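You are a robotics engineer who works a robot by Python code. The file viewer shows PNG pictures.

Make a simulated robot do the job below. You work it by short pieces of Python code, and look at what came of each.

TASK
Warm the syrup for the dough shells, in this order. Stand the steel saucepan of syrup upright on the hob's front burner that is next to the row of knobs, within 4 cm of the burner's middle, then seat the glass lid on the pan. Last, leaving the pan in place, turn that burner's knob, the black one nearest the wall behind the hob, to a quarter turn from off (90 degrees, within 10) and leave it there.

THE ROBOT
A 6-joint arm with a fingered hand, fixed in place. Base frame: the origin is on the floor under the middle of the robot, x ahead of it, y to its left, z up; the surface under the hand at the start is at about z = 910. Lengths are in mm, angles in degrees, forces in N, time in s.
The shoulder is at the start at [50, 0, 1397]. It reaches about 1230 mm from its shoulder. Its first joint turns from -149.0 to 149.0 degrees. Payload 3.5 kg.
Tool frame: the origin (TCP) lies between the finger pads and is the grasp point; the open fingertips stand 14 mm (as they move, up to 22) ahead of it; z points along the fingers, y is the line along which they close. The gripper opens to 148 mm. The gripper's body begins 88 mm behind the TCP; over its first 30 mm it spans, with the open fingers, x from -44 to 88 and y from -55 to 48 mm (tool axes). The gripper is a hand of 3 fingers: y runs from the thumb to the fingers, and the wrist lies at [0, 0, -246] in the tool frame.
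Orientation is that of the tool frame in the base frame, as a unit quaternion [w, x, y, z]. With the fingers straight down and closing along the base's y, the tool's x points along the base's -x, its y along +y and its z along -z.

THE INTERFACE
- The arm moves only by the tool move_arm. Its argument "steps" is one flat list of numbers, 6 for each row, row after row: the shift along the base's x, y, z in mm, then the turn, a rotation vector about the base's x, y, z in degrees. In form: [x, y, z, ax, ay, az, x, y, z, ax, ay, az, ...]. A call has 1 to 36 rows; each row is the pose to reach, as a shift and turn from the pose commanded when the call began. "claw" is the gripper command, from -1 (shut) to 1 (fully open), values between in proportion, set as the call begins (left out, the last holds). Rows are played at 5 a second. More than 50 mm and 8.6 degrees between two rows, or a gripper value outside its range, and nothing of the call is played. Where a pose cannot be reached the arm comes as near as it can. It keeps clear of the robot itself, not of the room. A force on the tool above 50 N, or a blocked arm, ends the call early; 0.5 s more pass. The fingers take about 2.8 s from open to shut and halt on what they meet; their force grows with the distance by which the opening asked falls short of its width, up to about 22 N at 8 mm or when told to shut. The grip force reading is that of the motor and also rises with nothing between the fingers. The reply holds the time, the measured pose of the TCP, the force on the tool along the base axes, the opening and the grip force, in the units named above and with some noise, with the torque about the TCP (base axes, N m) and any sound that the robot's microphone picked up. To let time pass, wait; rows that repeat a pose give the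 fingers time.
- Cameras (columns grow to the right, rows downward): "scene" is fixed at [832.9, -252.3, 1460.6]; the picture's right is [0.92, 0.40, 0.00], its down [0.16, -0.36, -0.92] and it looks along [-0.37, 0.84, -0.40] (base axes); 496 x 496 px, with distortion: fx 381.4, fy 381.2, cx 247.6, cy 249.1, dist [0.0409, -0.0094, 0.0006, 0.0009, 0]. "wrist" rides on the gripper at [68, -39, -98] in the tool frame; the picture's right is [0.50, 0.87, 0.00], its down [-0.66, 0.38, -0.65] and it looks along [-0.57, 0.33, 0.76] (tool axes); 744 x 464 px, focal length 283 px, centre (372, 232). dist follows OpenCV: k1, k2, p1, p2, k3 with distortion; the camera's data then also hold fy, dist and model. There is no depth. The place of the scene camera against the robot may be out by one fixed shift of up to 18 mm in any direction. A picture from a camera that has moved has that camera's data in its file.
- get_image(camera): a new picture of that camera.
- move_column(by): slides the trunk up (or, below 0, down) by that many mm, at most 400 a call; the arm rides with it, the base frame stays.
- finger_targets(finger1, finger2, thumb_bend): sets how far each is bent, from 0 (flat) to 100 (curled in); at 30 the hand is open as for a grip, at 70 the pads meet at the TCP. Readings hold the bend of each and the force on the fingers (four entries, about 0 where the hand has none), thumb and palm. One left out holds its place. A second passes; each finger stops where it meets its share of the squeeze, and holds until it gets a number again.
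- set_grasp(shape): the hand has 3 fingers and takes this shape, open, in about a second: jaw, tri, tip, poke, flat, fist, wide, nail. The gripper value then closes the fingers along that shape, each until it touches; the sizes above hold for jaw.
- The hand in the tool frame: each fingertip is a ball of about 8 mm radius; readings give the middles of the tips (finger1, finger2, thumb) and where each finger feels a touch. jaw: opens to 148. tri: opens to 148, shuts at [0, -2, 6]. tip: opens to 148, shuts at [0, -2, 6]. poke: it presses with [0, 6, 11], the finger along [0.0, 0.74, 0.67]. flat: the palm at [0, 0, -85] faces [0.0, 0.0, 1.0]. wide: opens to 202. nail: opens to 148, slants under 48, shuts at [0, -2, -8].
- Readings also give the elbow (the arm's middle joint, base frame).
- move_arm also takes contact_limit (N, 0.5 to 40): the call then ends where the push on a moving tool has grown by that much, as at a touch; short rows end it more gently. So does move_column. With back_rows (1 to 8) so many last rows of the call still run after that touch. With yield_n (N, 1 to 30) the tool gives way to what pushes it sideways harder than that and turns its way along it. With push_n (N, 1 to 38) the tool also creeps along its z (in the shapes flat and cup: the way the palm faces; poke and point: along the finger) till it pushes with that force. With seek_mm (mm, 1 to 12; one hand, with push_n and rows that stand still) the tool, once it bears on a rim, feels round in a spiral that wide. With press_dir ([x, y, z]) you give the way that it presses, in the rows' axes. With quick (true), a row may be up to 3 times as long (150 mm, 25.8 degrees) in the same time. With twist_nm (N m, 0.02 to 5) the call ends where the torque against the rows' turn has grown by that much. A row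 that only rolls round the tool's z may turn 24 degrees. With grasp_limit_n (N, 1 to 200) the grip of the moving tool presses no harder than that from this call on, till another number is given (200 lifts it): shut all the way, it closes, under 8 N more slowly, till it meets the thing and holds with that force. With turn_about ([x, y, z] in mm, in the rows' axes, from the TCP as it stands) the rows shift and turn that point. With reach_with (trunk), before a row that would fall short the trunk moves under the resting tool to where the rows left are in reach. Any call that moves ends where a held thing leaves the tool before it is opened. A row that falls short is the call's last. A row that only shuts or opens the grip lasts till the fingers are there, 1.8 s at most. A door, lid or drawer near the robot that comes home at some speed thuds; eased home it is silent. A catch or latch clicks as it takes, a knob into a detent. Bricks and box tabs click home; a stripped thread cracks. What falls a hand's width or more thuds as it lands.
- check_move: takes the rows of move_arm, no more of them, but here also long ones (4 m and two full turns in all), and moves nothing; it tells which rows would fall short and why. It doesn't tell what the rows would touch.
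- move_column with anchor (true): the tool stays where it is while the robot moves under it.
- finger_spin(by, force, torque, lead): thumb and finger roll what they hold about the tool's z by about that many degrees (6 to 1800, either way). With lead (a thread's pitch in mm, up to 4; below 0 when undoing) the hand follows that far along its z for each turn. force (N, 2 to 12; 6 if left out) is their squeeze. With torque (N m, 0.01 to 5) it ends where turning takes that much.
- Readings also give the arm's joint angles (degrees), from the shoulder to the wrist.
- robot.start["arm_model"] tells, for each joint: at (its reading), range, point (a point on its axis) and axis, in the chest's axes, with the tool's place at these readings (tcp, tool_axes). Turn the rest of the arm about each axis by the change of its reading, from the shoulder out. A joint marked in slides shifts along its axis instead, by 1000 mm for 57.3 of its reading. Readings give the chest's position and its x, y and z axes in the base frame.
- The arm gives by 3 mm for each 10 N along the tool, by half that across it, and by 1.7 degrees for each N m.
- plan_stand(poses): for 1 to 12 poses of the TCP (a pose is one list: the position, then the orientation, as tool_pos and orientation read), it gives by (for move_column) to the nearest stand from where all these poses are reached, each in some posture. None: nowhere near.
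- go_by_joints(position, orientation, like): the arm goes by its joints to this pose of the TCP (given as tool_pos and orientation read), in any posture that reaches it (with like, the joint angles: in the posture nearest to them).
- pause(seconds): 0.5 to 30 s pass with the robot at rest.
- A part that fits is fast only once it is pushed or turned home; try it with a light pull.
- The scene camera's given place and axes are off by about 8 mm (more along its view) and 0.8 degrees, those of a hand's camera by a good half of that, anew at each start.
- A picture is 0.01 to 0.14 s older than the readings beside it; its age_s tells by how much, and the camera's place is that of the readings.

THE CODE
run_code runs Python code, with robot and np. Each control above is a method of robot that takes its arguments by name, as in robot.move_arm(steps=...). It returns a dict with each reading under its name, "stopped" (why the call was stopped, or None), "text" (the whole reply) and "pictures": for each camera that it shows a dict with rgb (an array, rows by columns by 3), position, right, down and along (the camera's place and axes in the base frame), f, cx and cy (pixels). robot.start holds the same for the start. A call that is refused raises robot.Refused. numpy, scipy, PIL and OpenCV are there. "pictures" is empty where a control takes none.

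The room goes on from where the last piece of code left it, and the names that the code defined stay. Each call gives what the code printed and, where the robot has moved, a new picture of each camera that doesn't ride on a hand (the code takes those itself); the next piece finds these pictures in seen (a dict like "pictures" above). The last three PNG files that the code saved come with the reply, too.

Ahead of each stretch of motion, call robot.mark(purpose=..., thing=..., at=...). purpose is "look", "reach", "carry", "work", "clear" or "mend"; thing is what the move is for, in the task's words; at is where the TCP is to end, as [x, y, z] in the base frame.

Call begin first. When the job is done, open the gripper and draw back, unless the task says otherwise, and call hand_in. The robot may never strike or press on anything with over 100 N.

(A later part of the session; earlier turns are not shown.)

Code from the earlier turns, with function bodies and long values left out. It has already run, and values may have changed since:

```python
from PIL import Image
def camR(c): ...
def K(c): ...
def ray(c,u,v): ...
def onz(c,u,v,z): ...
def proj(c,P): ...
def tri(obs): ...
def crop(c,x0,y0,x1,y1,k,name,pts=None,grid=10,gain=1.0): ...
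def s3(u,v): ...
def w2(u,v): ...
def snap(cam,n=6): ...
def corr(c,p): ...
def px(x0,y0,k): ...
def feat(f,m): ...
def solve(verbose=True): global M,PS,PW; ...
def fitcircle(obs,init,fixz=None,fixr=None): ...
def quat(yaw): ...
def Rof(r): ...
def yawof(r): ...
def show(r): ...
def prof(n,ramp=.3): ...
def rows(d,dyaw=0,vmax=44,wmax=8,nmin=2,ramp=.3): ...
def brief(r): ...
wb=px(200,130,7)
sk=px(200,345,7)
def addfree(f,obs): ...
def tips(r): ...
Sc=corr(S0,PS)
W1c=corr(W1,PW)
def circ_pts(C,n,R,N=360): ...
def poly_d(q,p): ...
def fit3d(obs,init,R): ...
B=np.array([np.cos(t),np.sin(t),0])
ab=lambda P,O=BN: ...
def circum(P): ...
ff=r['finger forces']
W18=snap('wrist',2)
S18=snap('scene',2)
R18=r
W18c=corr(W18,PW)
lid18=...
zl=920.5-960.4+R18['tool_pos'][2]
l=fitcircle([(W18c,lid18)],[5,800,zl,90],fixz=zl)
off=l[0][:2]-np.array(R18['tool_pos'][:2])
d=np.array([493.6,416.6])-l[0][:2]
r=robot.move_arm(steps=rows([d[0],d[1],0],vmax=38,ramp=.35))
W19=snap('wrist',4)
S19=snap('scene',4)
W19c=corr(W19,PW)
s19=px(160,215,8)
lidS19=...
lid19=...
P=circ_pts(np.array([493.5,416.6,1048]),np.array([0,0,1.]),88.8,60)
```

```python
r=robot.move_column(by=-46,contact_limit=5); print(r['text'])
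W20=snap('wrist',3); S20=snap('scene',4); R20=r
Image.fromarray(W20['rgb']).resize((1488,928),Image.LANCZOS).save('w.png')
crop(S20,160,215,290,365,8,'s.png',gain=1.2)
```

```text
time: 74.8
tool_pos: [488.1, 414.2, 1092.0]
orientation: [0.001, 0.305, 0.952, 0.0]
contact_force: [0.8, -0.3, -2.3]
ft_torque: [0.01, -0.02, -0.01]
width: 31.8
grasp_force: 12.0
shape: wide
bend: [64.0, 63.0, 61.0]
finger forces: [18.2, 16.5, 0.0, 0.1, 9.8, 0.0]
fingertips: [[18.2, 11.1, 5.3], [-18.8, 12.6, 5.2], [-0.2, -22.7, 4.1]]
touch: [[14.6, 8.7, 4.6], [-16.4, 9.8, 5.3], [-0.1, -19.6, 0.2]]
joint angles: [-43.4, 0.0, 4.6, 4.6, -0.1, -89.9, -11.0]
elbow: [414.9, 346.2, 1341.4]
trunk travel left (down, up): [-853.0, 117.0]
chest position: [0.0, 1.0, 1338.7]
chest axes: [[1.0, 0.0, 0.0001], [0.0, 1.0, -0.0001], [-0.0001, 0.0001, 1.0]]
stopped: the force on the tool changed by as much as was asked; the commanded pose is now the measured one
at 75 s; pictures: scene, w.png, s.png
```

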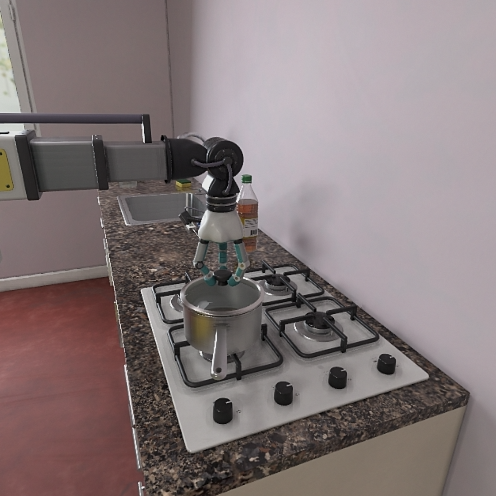

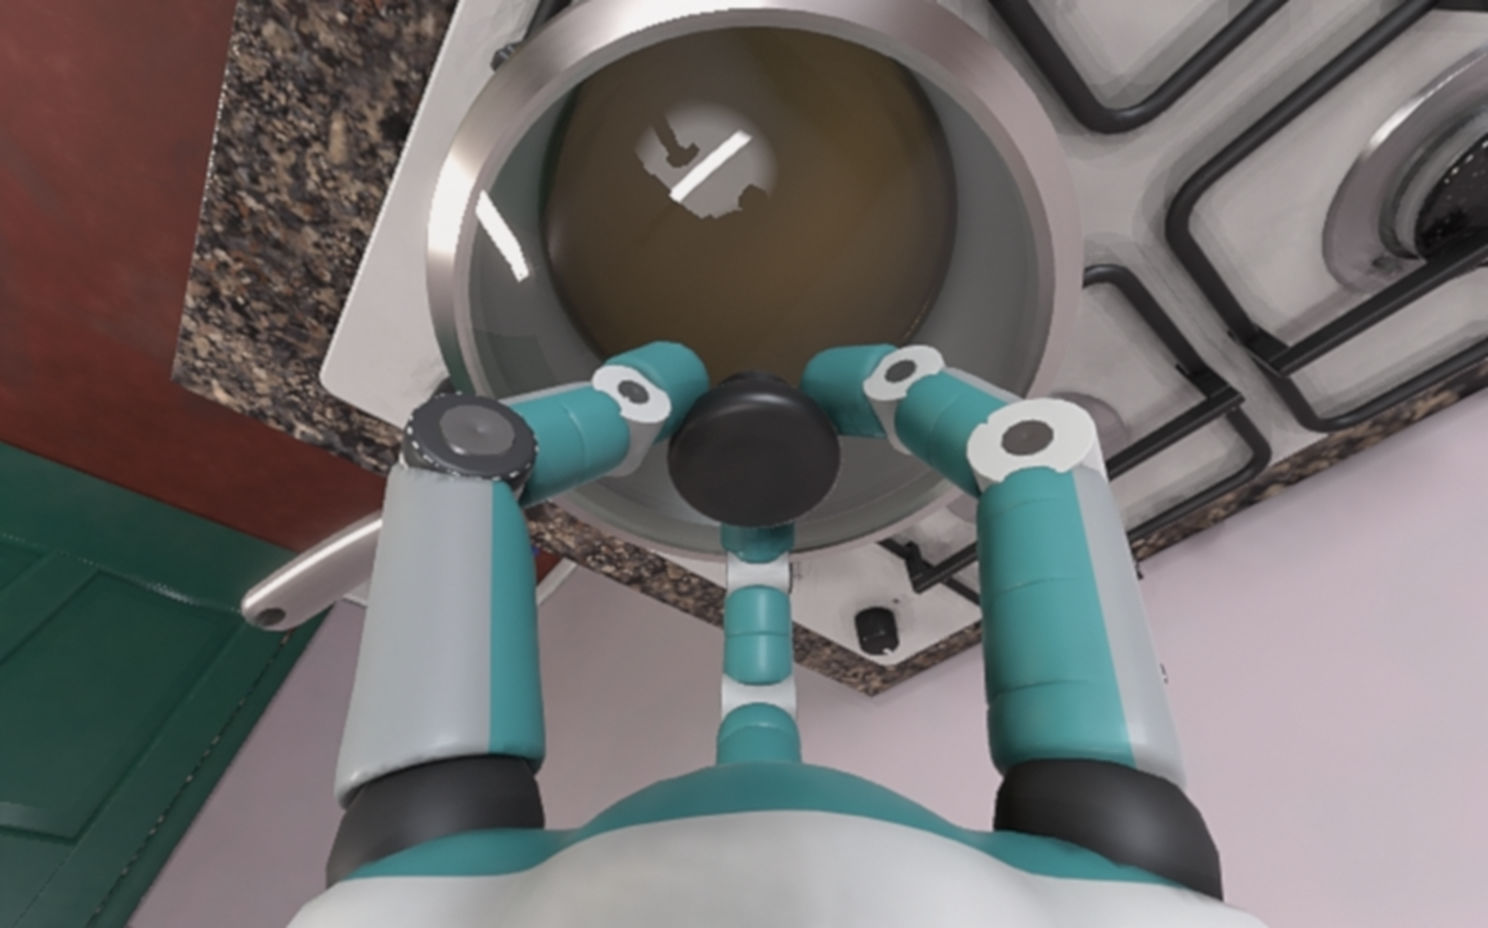

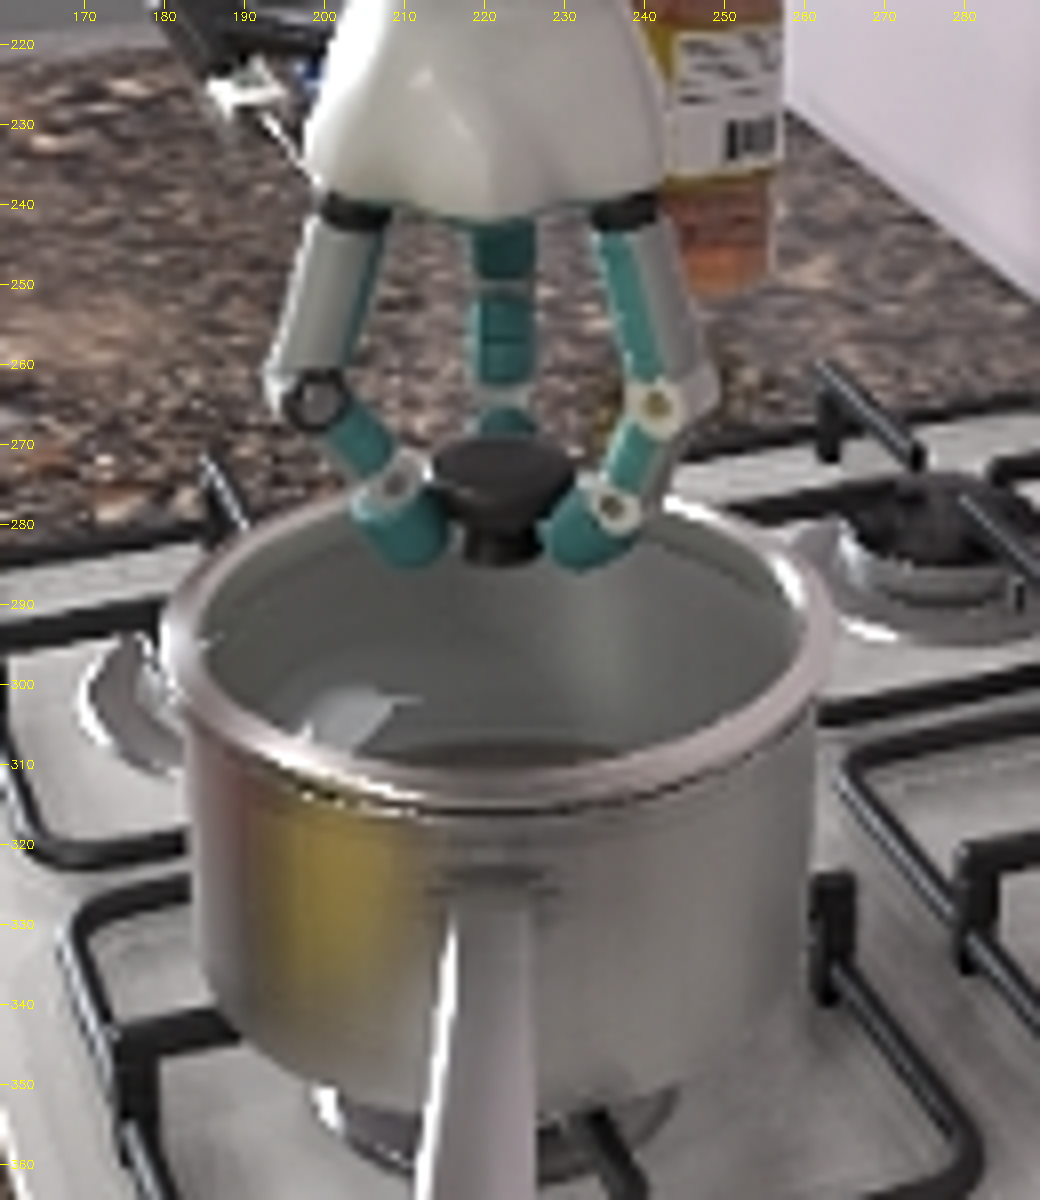

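```python
robot.mark(purpose='work',thing='glass lid',at=[488.5,414.3,1090])
r=robot.move_column(by=-3); print(r['text'])
W20=snap('wrist',3); S20=snap('scene',4); R20=r
Image.fromarray(W20['rgb']).resize((1488,928),Image.LANCZOS).save('w.png')
crop(S20,170,255,275,340,11,'s.png',gain=1.2)
```

```text
time: 75.5
tool_pos: [487.4, 412.7, 1092.0]
orientation: [0.001, 0.305, 0.952, 0.0]
contact_force: [2.6, 1.0, 17.9]
ft_torque: [-0.02, 0.11, 0.04]
width: 31.6
grasp_force: 11.9
shape: wide
bend: [64.0, 63.0, 61.0]
finger forces: [24.8, 21.0, 0.0, 0.0, 16.7, 0.0]
fingertips: [[16.5, 11.7, 4.8], [-18.8, 12.6, 5.2], [-0.2, -22.7, 4.1]]
touch: [[16.0, 8.1, 6.7], [-18.1, 10.2, 7.4], [-1.4, -20.6, 6.7]]
joint angles: [-43.4, 0.0, 4.7, 4.7, -0.1, -90.0, -11.0]
elbow: [414.8, 348.4, 1336.5]
trunk travel left (down, up): [-850.0, 120.0]
chest position: [1.1, -0.4, 1337.8]
chest axes: [[1.0, 0.0, 0.0007], [0.0, 1.0, 0.0006], [-0.0007, -0.0006, 1.0]]
at 75 s; pictures: scene, w.png, s.png
```

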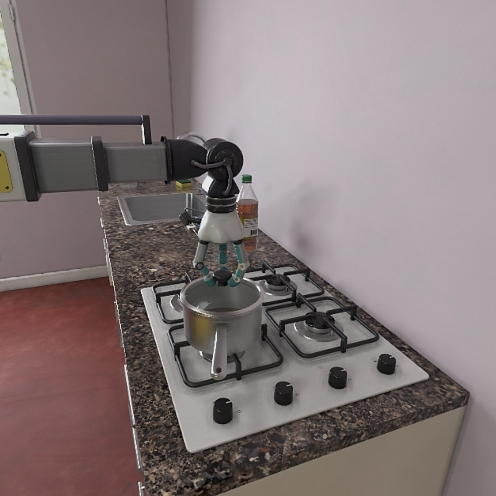

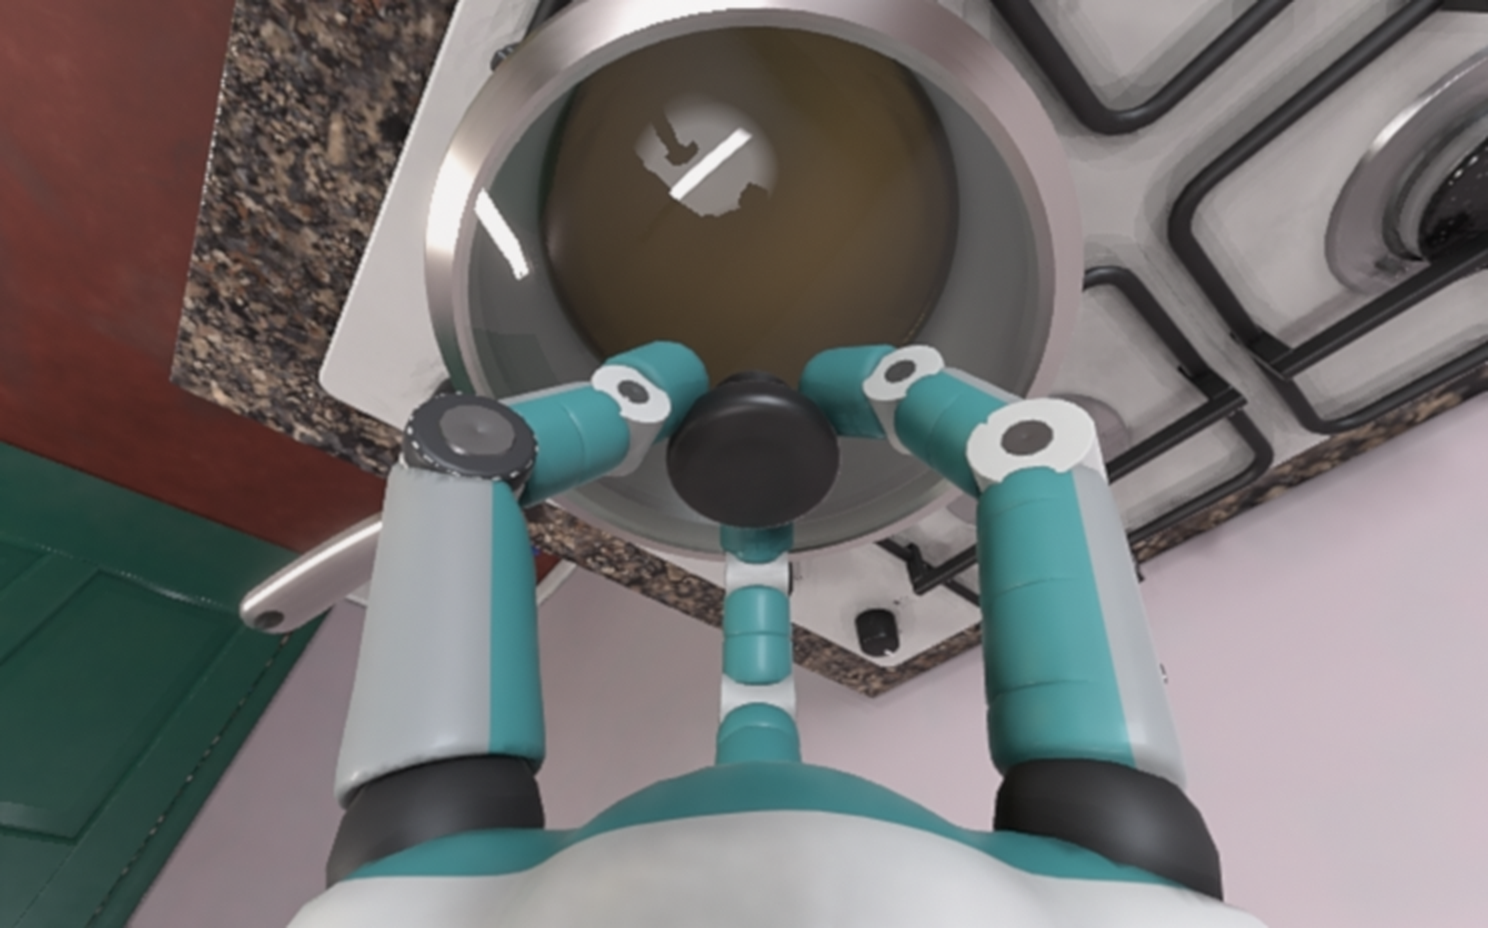

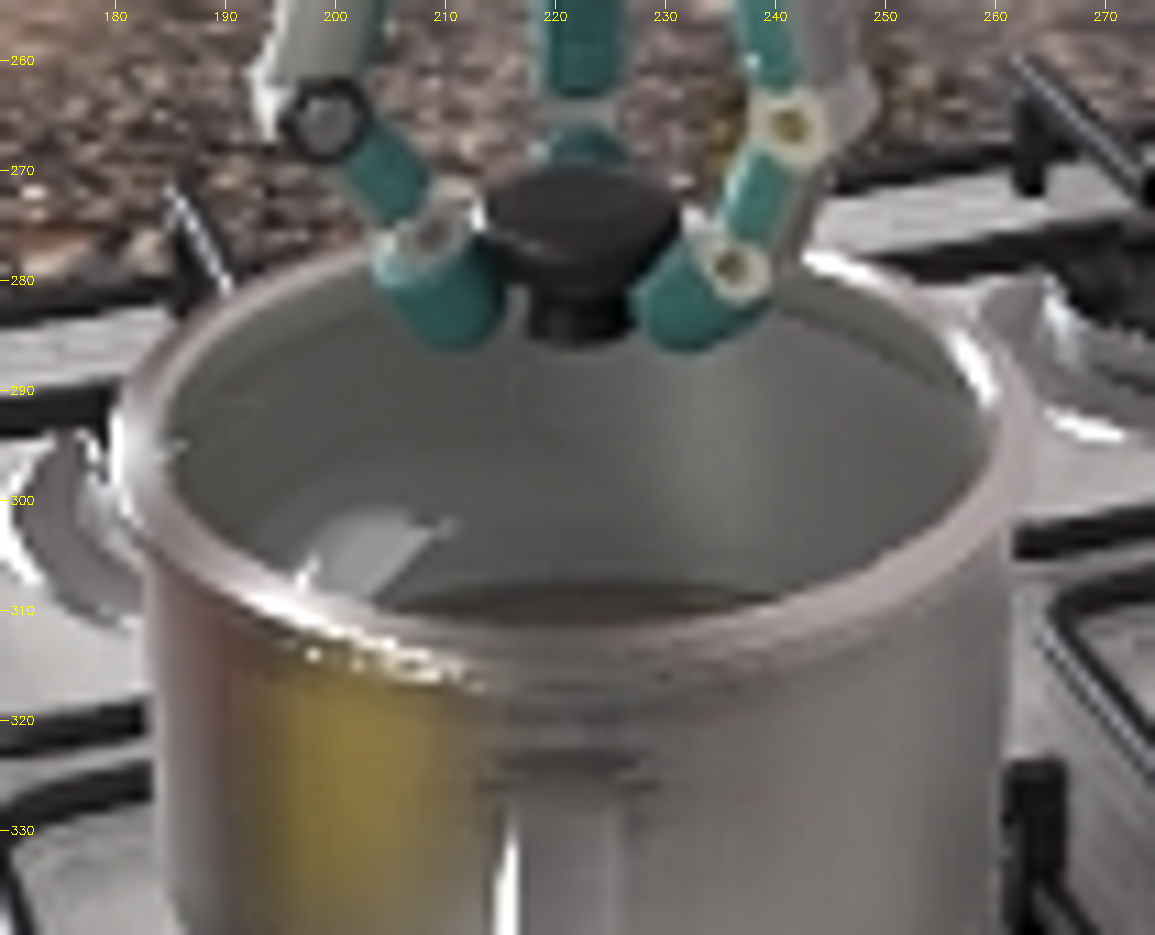

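```python
robot.mark(purpose='clear',thing='glass lid',at=[488,414,1127])
r=robot.move_arm(steps=[0.]*6*4,claw=-0.3); brief(r); print(r['fingertips'],r.get('touch'))
ff=r['finger forces']
if r['width']>58 and max(ff)<8:
    r=robot.move_column(by=37); brief(r)
    W21=snap('wrist',3); S21=snap('scene',4); R21=r
    robot.mark(purpose='reach',thing='black knob nearest the wall',at=[832.7,492.5,935])
    p=np.array(r['tool_pos']); r=robot.move_arm(steps=rows([832.7-p[0],492.5-p[1],0])); print(r['text'])
    W22=snap('wrist',6); S22=snap('scene',6); R22=r
    Image.fromarray(W21['rgb']).resize((1488,928),Image.LANCZOS).save('w0.png')
    Image.fromarray(W22['rgb']).resize((1488,928),Image.LANCZOS).save('w.png')
    crop(S22,160,255,290,385,9,'s.png',gain=1.2)
```

```text
t 78.9 pos [488.0, 414.3, 1090.5] yaw -35.5 F [0.7, -0.1, 0.8] T [-0.03, 0.03, 0.03] w 70.0 g 0.0 ff [0.0, 0.0, 0.0, 0.1, 0.0, 0.0] stopped None
[[37.7, 21.7, 6.0], [-38.1, 22.2, 5.3], [-0.5, -42.9, 5.7]] None
t 80.0 pos [488.3, 414.4, 1127.7] yaw -35.5 F [-0.6, 0.5, -1.2] T [-0.04, 0.0, -0.01] w 70.0 g 0.1 ff [0.1, 0.0, 0.0, 0.0, 0.0, 0.0] stopped None
time: 82.8
tool_pos: [832.8, 492.6, 1129.0]
orientation: [0.001, 0.305, 0.952, -0.001]
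contact_force: [0.4, 0.5, 0.3]
ft_torque: [0.0, -0.02, 0.0]
width: 70.0
grasp_force: 0.1
shape: wide
bend: [51.0, 51.0, 51.0]
finger forces: [0.1, 0.0, 0.0, 0.0, 0.0, 0.1]
fingertips: [[37.7, 21.7, 6.0], [-38.1, 22.2, 5.3], [-0.5, -42.9, 5.7]]
joint angles: [-32.2, 0.0, 13.9, 13.9, -0.1, -89.9, -22.2]
elbow: [746.1, 439.3, 1372.5]
joints allow a turn about the tool's z of: [190.0, -150.0]
trunk travel left (down, up): [-889.0, 81.0]
chest position: [0.6, -0.0, 1374.0]
chest axes: [[1.0, 0.0, 0.0], [0.0, 1.0, -0.0002], [0.0, 0.0002, 1.0]]
at 83 s; pictures: scene, w0.png, w.png, s.png
```

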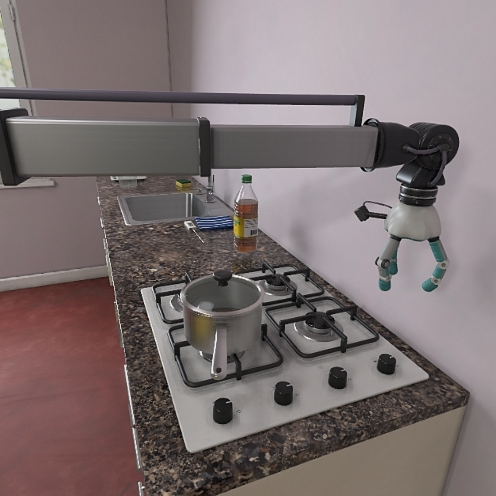

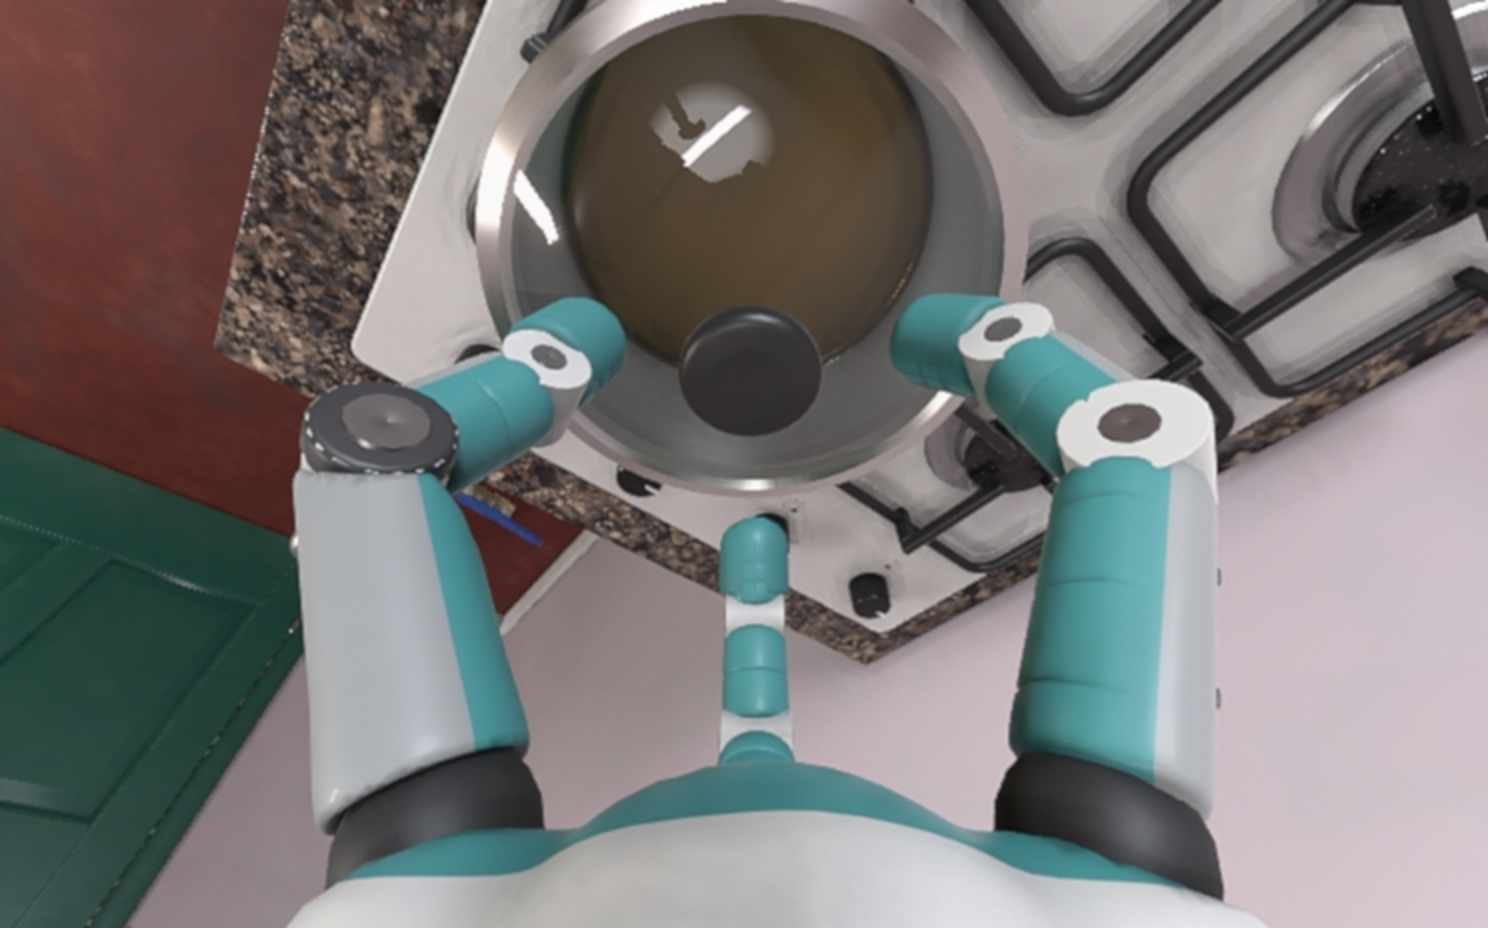

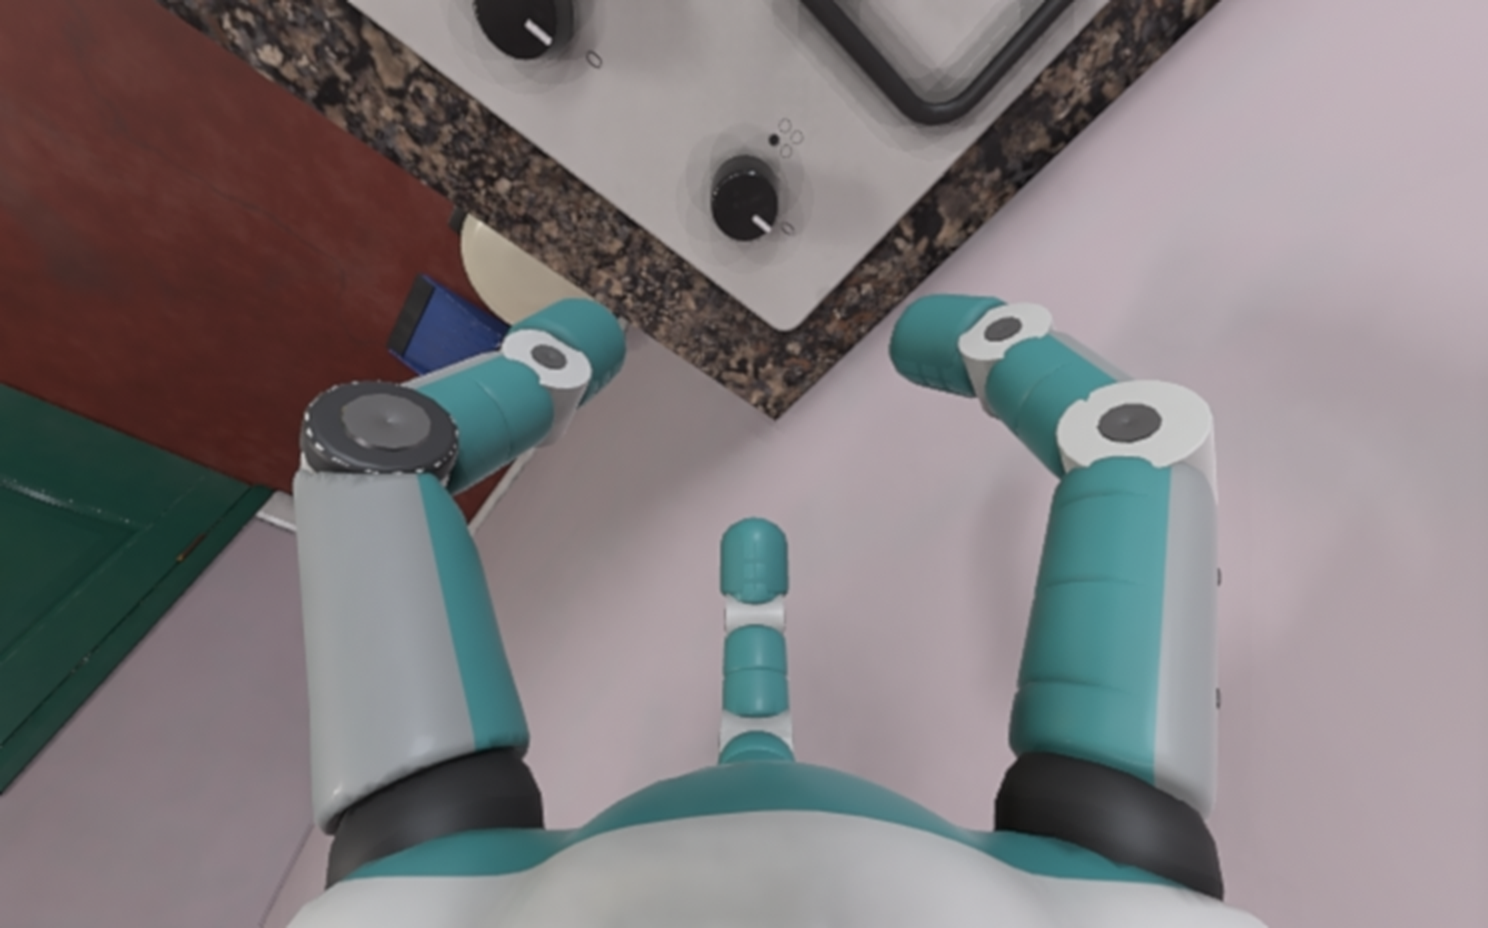

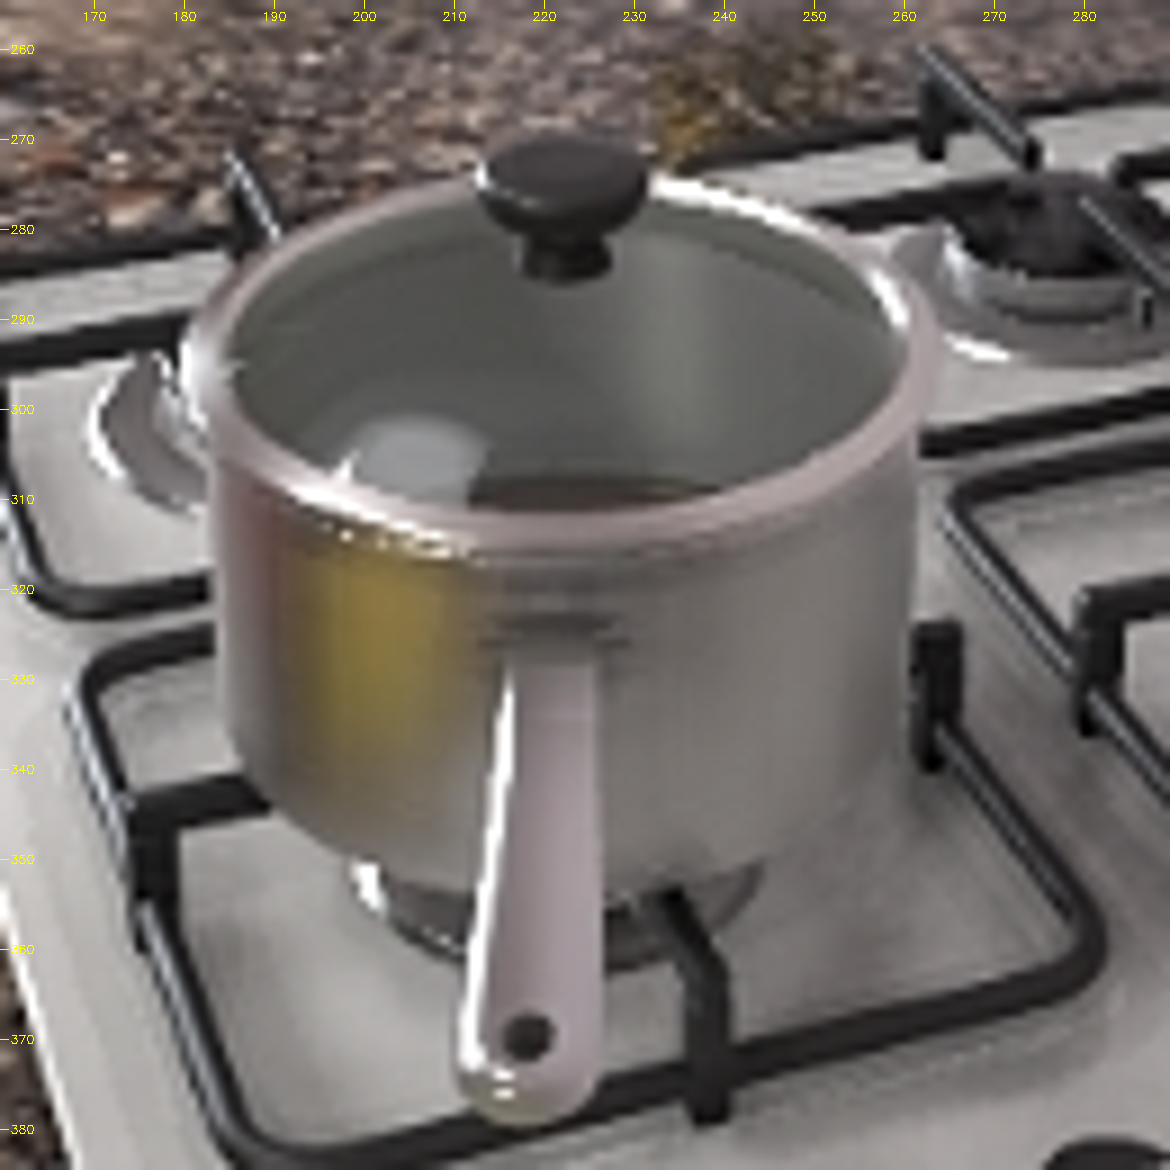

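```python
W22c=corr(W22,PW)
crop(W22,335,50,415,130,12,'w.png',gain=1.7)
```

```text
at 83 s; pictures: w.png
```

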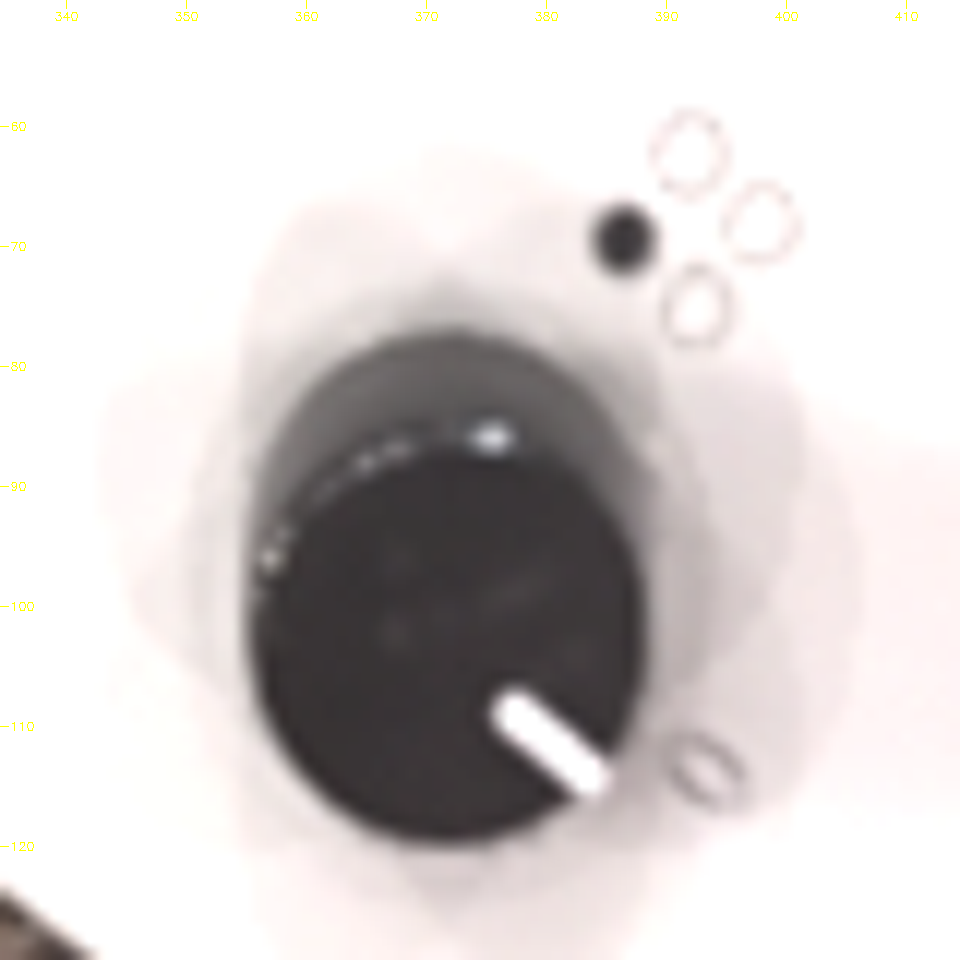

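```python
wq=px(335,50,12)
top=[wq(*p) for p in [(245,625),(270,530),(350,455),(450,428),(560,462),(630,545),(650,640),(625,745),(540,825),(445,850),(330,812),(265,725)]]
m=tri([(Sc,*sk(1341,85)),(W1c,*wb(853,779)),(W22c,*wq(550,743))]); print('pointer',m)
print('zero',tri([(Sc,*sk(1383,147)),(W1c,*wb(936,734)),(W22c,*wq(705,770))]))
k=fitcircle([(W22c,top)],[832,492,940,17],fixz=m[0][2]-1); print(k)
a=onz(W22c,*wq(510,710),m[0][2]); b=onz(W22c,*wq(592,780),m[0][2]); print('dir',np.degrees(np.arctan2(*(b-a)[1::-1])), np.degrees(np.arctan2(*((a+b)/2-k[0][:3])[1::-1])))
print('wall',(onz(W22c,*w2(777,420)[1:],907)-k[0][:3])@B)
print(robot.check_move(steps=[0,0,0,0,0,95])['text'])
```

```text
pointer (array([840.7, 499.9, 941.4]), [0.6, 0.4, 0.6])
zero (array([854.2, 513.3, 913.5]), [0.9, 0.6, 0.3])
(array([833.1, 491.9, 940. ,  16.4]), np.float64(0.14457920118603235))
dir 45.30605276491942 43.41967354212059
wall 114.82047916168827
every row is in reach
fingertips at the last pose, as now bent (base frame): [[795.0, 471.0, 1122.0], [833.0, 537.0, 1122.0], [870.0, 471.0, 1122.0]]
at 83 s; pictures: scene
```

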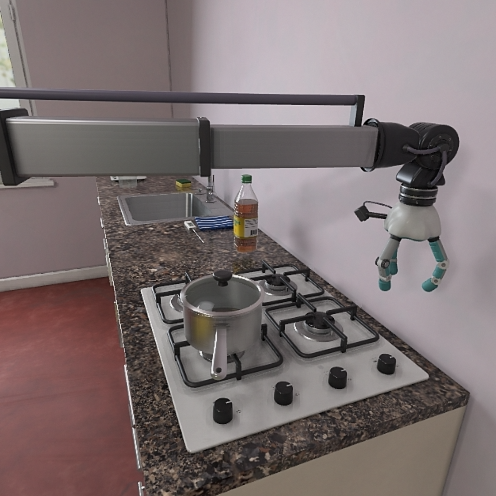

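```python
r=robot.move_column(by=939-R22['tool_pos'][2]+0.5); print(r['text'])
W23=snap('wrist',4); S23=snap('scene',4); R23=r
Image.fromarray(W23['rgb']).resize((1488,928),Image.LANCZOS).save('w.png')
crop(S23,335,300,440,400,10,'s.png',gain=1.3)
```

```text
time: 85.4
tool_pos: [831.8, 492.5, 939.5]
orientation: [0.001, 0.305, 0.952, 0.0]
contact_force: [0.1, 0.4, 0.0]
ft_torque: [-0.04, 0.05, 0.01]
width: 70.0
grasp_force: 0.1
shape: wide
bend: [51.0, 51.0, 51.0]
finger forces: [0.0, 0.0, 0.1, 0.0, 0.0, 0.0]
fingertips: [[37.7, 21.7, 6.0], [-38.1, 22.2, 5.3], [-0.5, -42.9, 5.7]]
joint angles: [-32.2, 0.0, 13.8, 13.8, -0.1, -89.9, -22.2]
elbow: [747.2, 437.2, 1184.1]
trunk travel left (down, up): [-700.0, 270.0]
chest position: [0.1, 0.9, 1184.3]
chest axes: [[1.0, 0.0, 0.0], [0.0, 1.0, -0.0001], [0.0, 0.0001, 1.0]]
at 85 s; pictures: scene, w.png, s.png
```

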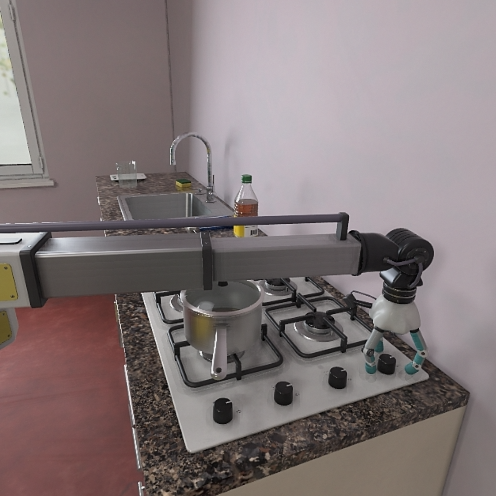

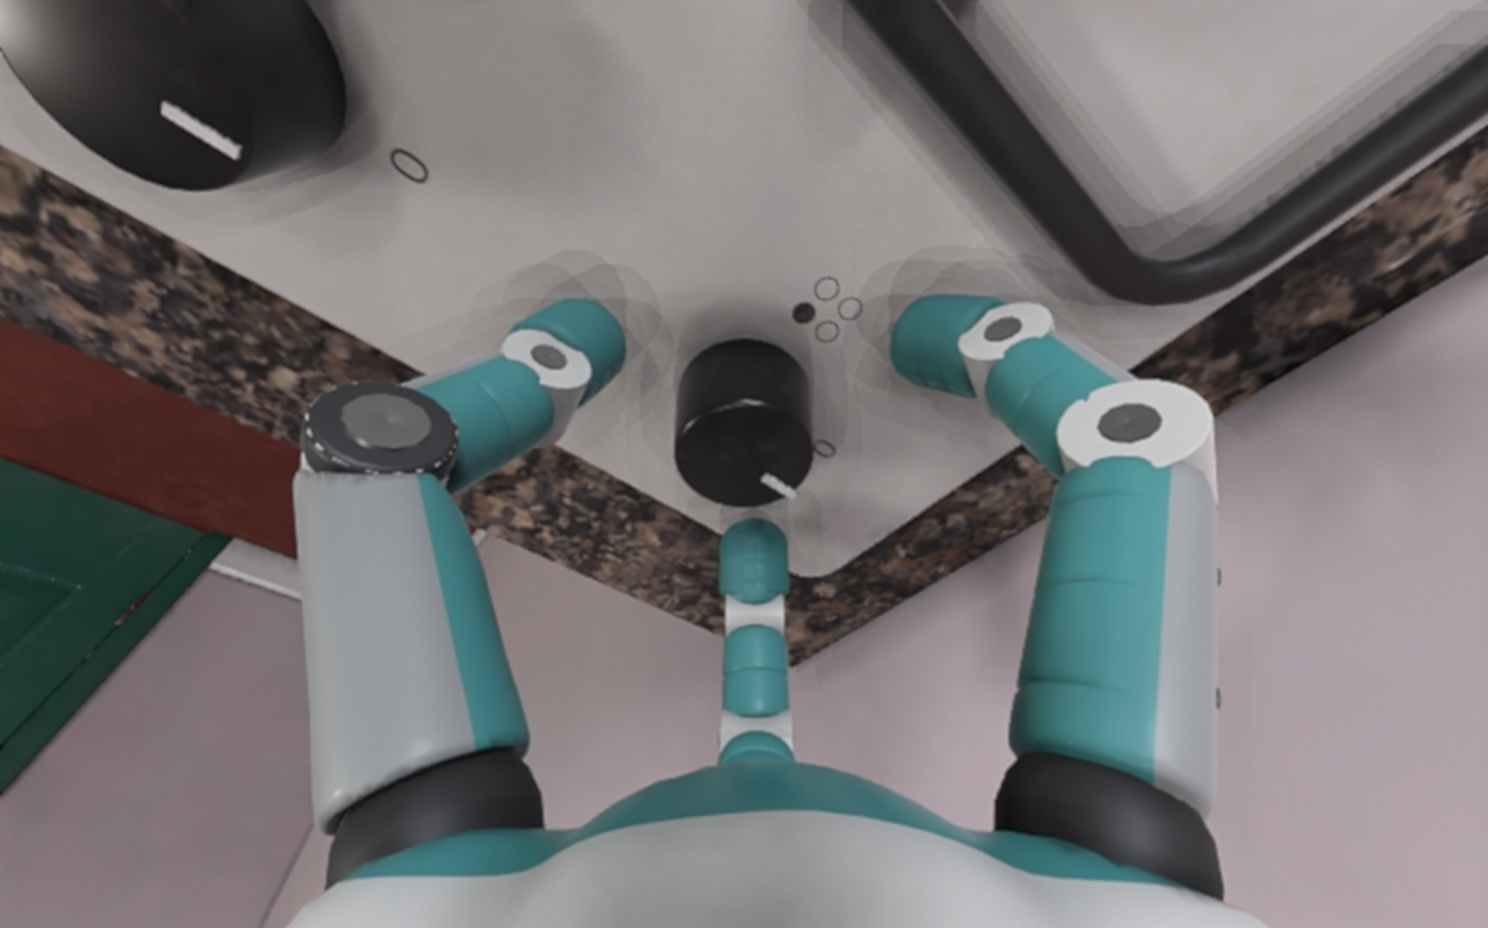

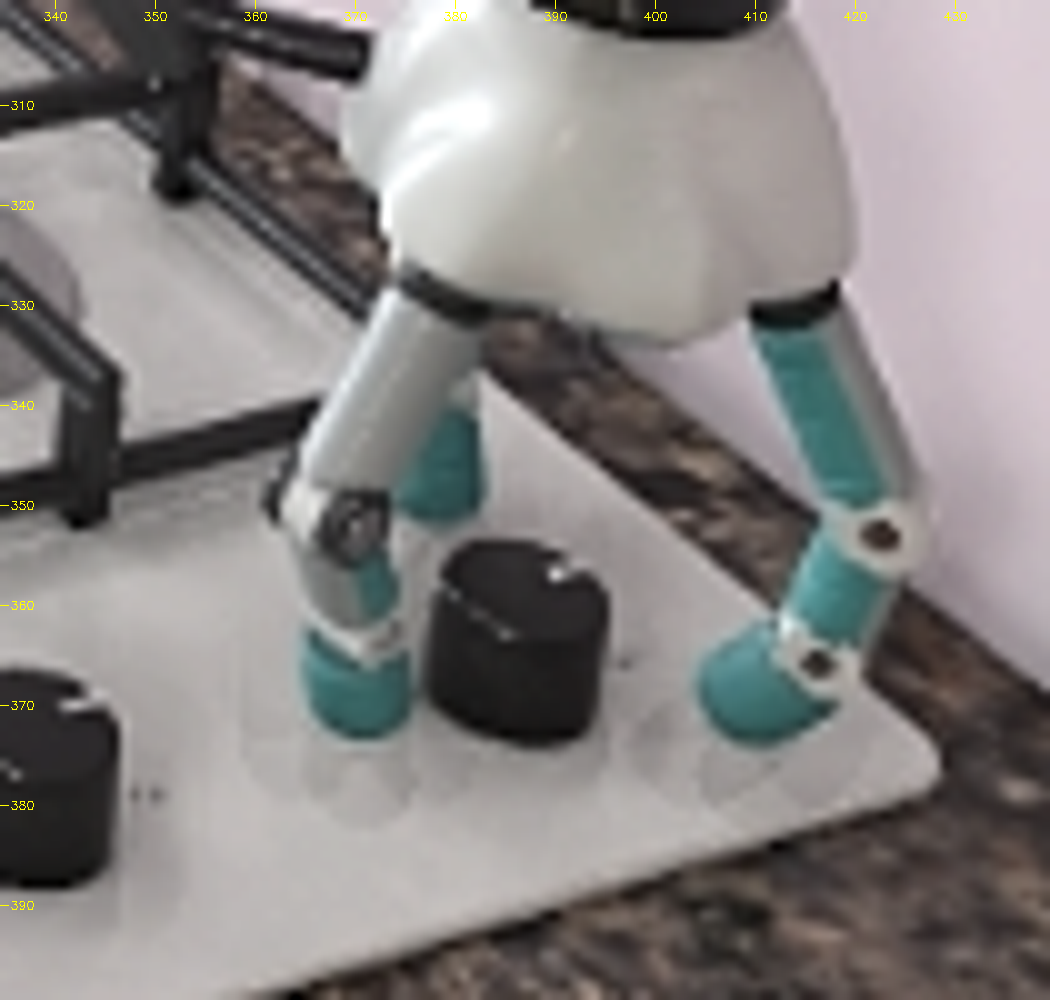

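```python
r=robot.move_arm(steps=[0.,-2.2,0,0,0,0]*6,claw=-1,grasp_limit_n=18); print(r['text'])
W24=snap('wrist',3); R24=r
Image.fromarray(W24['rgb']).resize((1488,928),Image.LANCZOS).save('w.png')
```

```text
time: 87.0
tool_pos: [831.8, 491.1, 939.5]
orientation: [0.001, 0.305, 0.952, -0.001]
contact_force: [-1.2, 0.7, 0.2]
mean force: [-0.03, -0.28, 0.15]
ft_torque: [-0.01, -0.01, -0.02]
width: 31.0
grasp_force: 0.1
shape: wide
bend: [62.0, 60.0, 62.0]
finger forces: [1.1, 0.5, 0.0, 0.0, 0.8, 0.2]
fingertips: [[18.7, 11.0, 6.2], [-23.0, 12.9, 5.9], [-0.1, -23.9, 5.8]]
touch: [[12.4, 7.6, 7.2], [-16.0, 9.5, 6.0], [0.2, -17.7, 6.4]]
joint angles: [-32.1, 0.0, 13.8, 13.8, -0.1, -89.9, -22.3]
elbow: [747.4, 436.9, 1186.5]
joints allow a turn about the tool's z of: [190.0, -150.0]
trunk travel left (down, up): [-700.0, 270.0]
chest position: [-0.0, 1.0, 1184.4]
chest axes: [[1.0, -0.0001, 0.0], [0.0001, 1.0, -0.0002], [0.0, 0.0002, 1.0]]
at 87 s; pictures: scene, w.png
```

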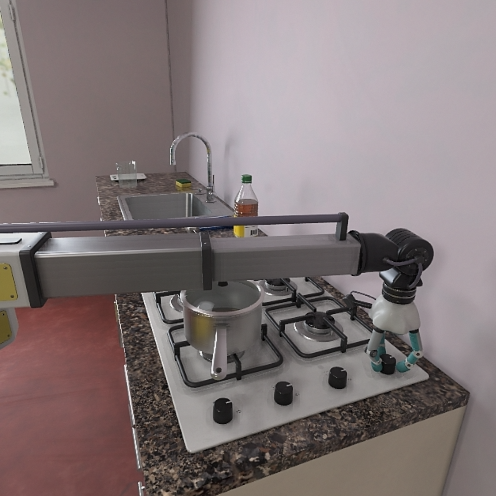

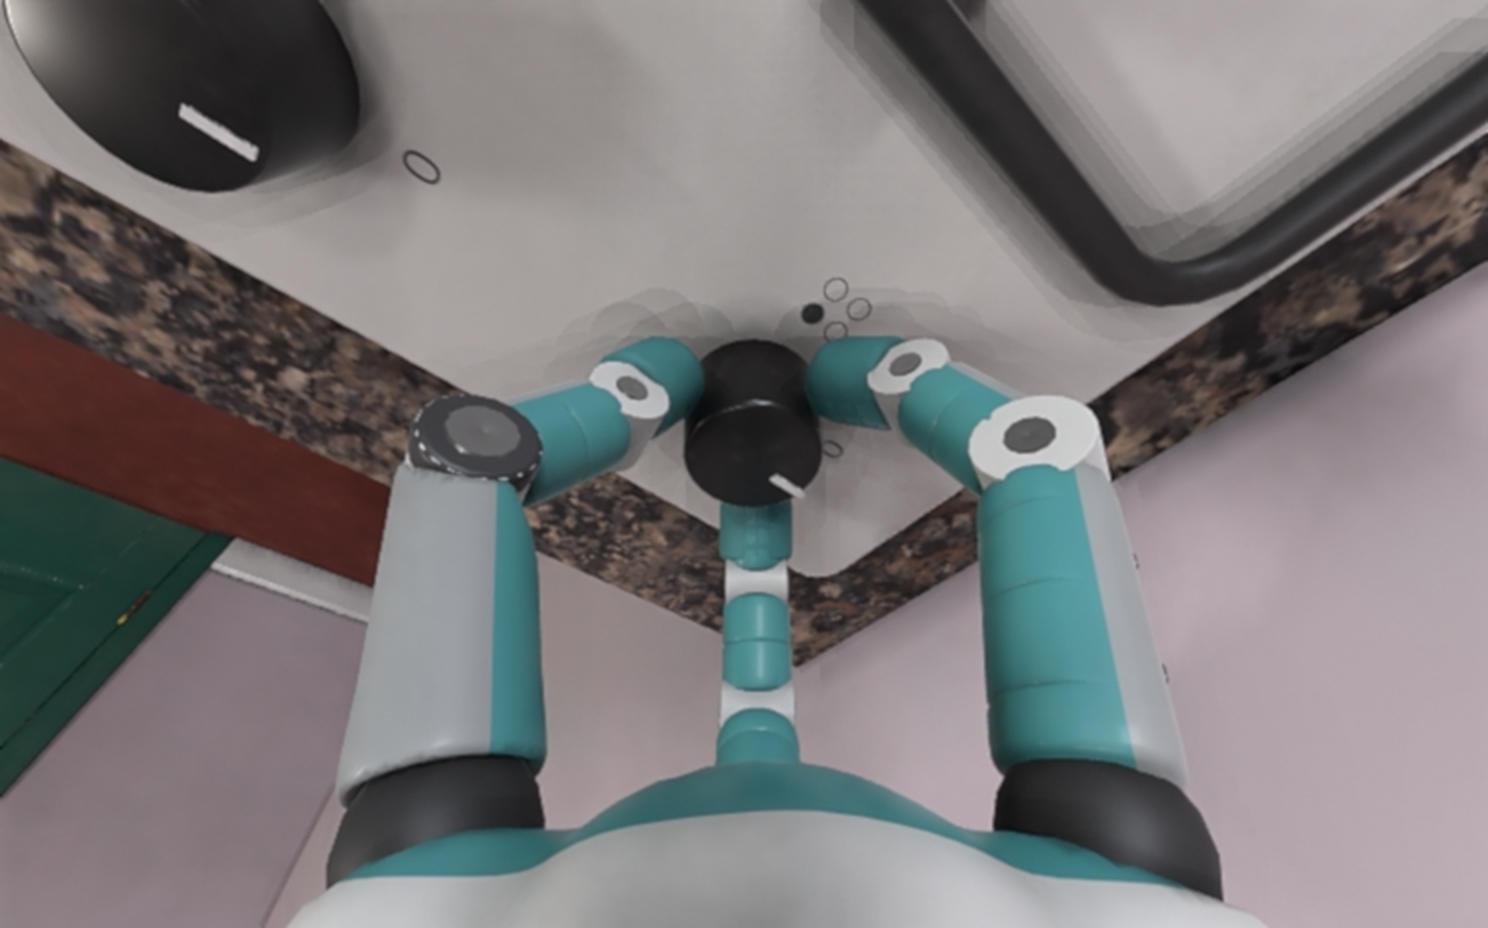

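```python
robot.mark(purpose='work',thing='black knob nearest the wall',at=[832,491,939.5])
r=robot.pause(seconds=0.6); brief(r); print(r['fingertips'],r.get('touch'))
ff=r['finger forces']
if min(ff[0],ff[1],ff[4])>6:
    c=circum(tips(r)); ta=np.r_[c-np.array(r['tool_pos'][:2]),0]; print('axis offset',ta)
    st=rows([0,0,0],90,wmax=5.5,ramp=.4)
    r=robot.move_arm(steps=st,twist_nm=0.3,turn_about=[float(v) for v in ta*.8]); print(r['text']); print('yaw',yawof(r))
W25=snap('wrist',3); S25=snap('scene',3); R25=r
Image.fromarray(W25['rgb']).resize((1488,928),Image.LANCZOS).save('w.png')
crop(S25,335,300,440,400,10,'s.png',gain=1.3)
```

```text
t 87.6 pos [832.1, 491.1, 939.3] yaw -35.5 F [-2.2, -0.3, -0.8] T [-0.04, 0.05, -0.02] w 30.2 g 12.6 ff [10.4, 9.1, 0.0, 0.1, 11.6, 0.0] stopped None
[[18.5, 9.8, 5.6], [-20.6, 11.8, 4.5], [0.2, -21.8, 5.9]] [[13.4, 8.4, 6.2], [-15.9, 9.9, 6.8], [0.1, -16.9, 6.2]]
axis offset [ 1.5 -0.7  0. ]
time: 90.0
tool_pos: [830.2, 490.2, 938.3]
orientation: [-0.002, 0.213, 0.977, -0.001]
contact_force: [-1.9, -0.1, 0.9]
ft_torque: [-0.02, 0.01, -0.27]
width: 29.7
grasp_force: 18.1
shape: wide
bend: [64.0, 61.0, 62.0]
finger forces: [14.9, 15.5, 0.0, 0.1, 16.8, 0.0]
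fingertips: [[15.1, 13.0, 5.4], [-22.0, 9.6, 4.9], [0.2, -21.8, 5.9]]
touch: [[11.1, 8.5, 5.7], [-18.5, 7.4, 4.1], [-0.6, -16.9, 6.5]]
joint angles: [-32.1, 0.0, 13.8, 13.8, 0.0, -90.1, -33.1]
elbow: [748.7, 440.6, 1181.5]
joints allow a turn about the tool's z of: [200.0, -130.0]
trunk travel left (down, up): [-700.0, 270.0]
chest position: [0.1, 1.1, 1184.4]
chest axes: [[1.0, -0.0003, -0.0001], [0.0003, 1.0, -0.0003], [0.0001, 0.0003, 1.0]]
stopped in row 8: the torque grew by the amount asked; the commanded pose is now the measured one
yaw -24.597430378967058
at 90 s; pictures: scene, w.png, s.png
```

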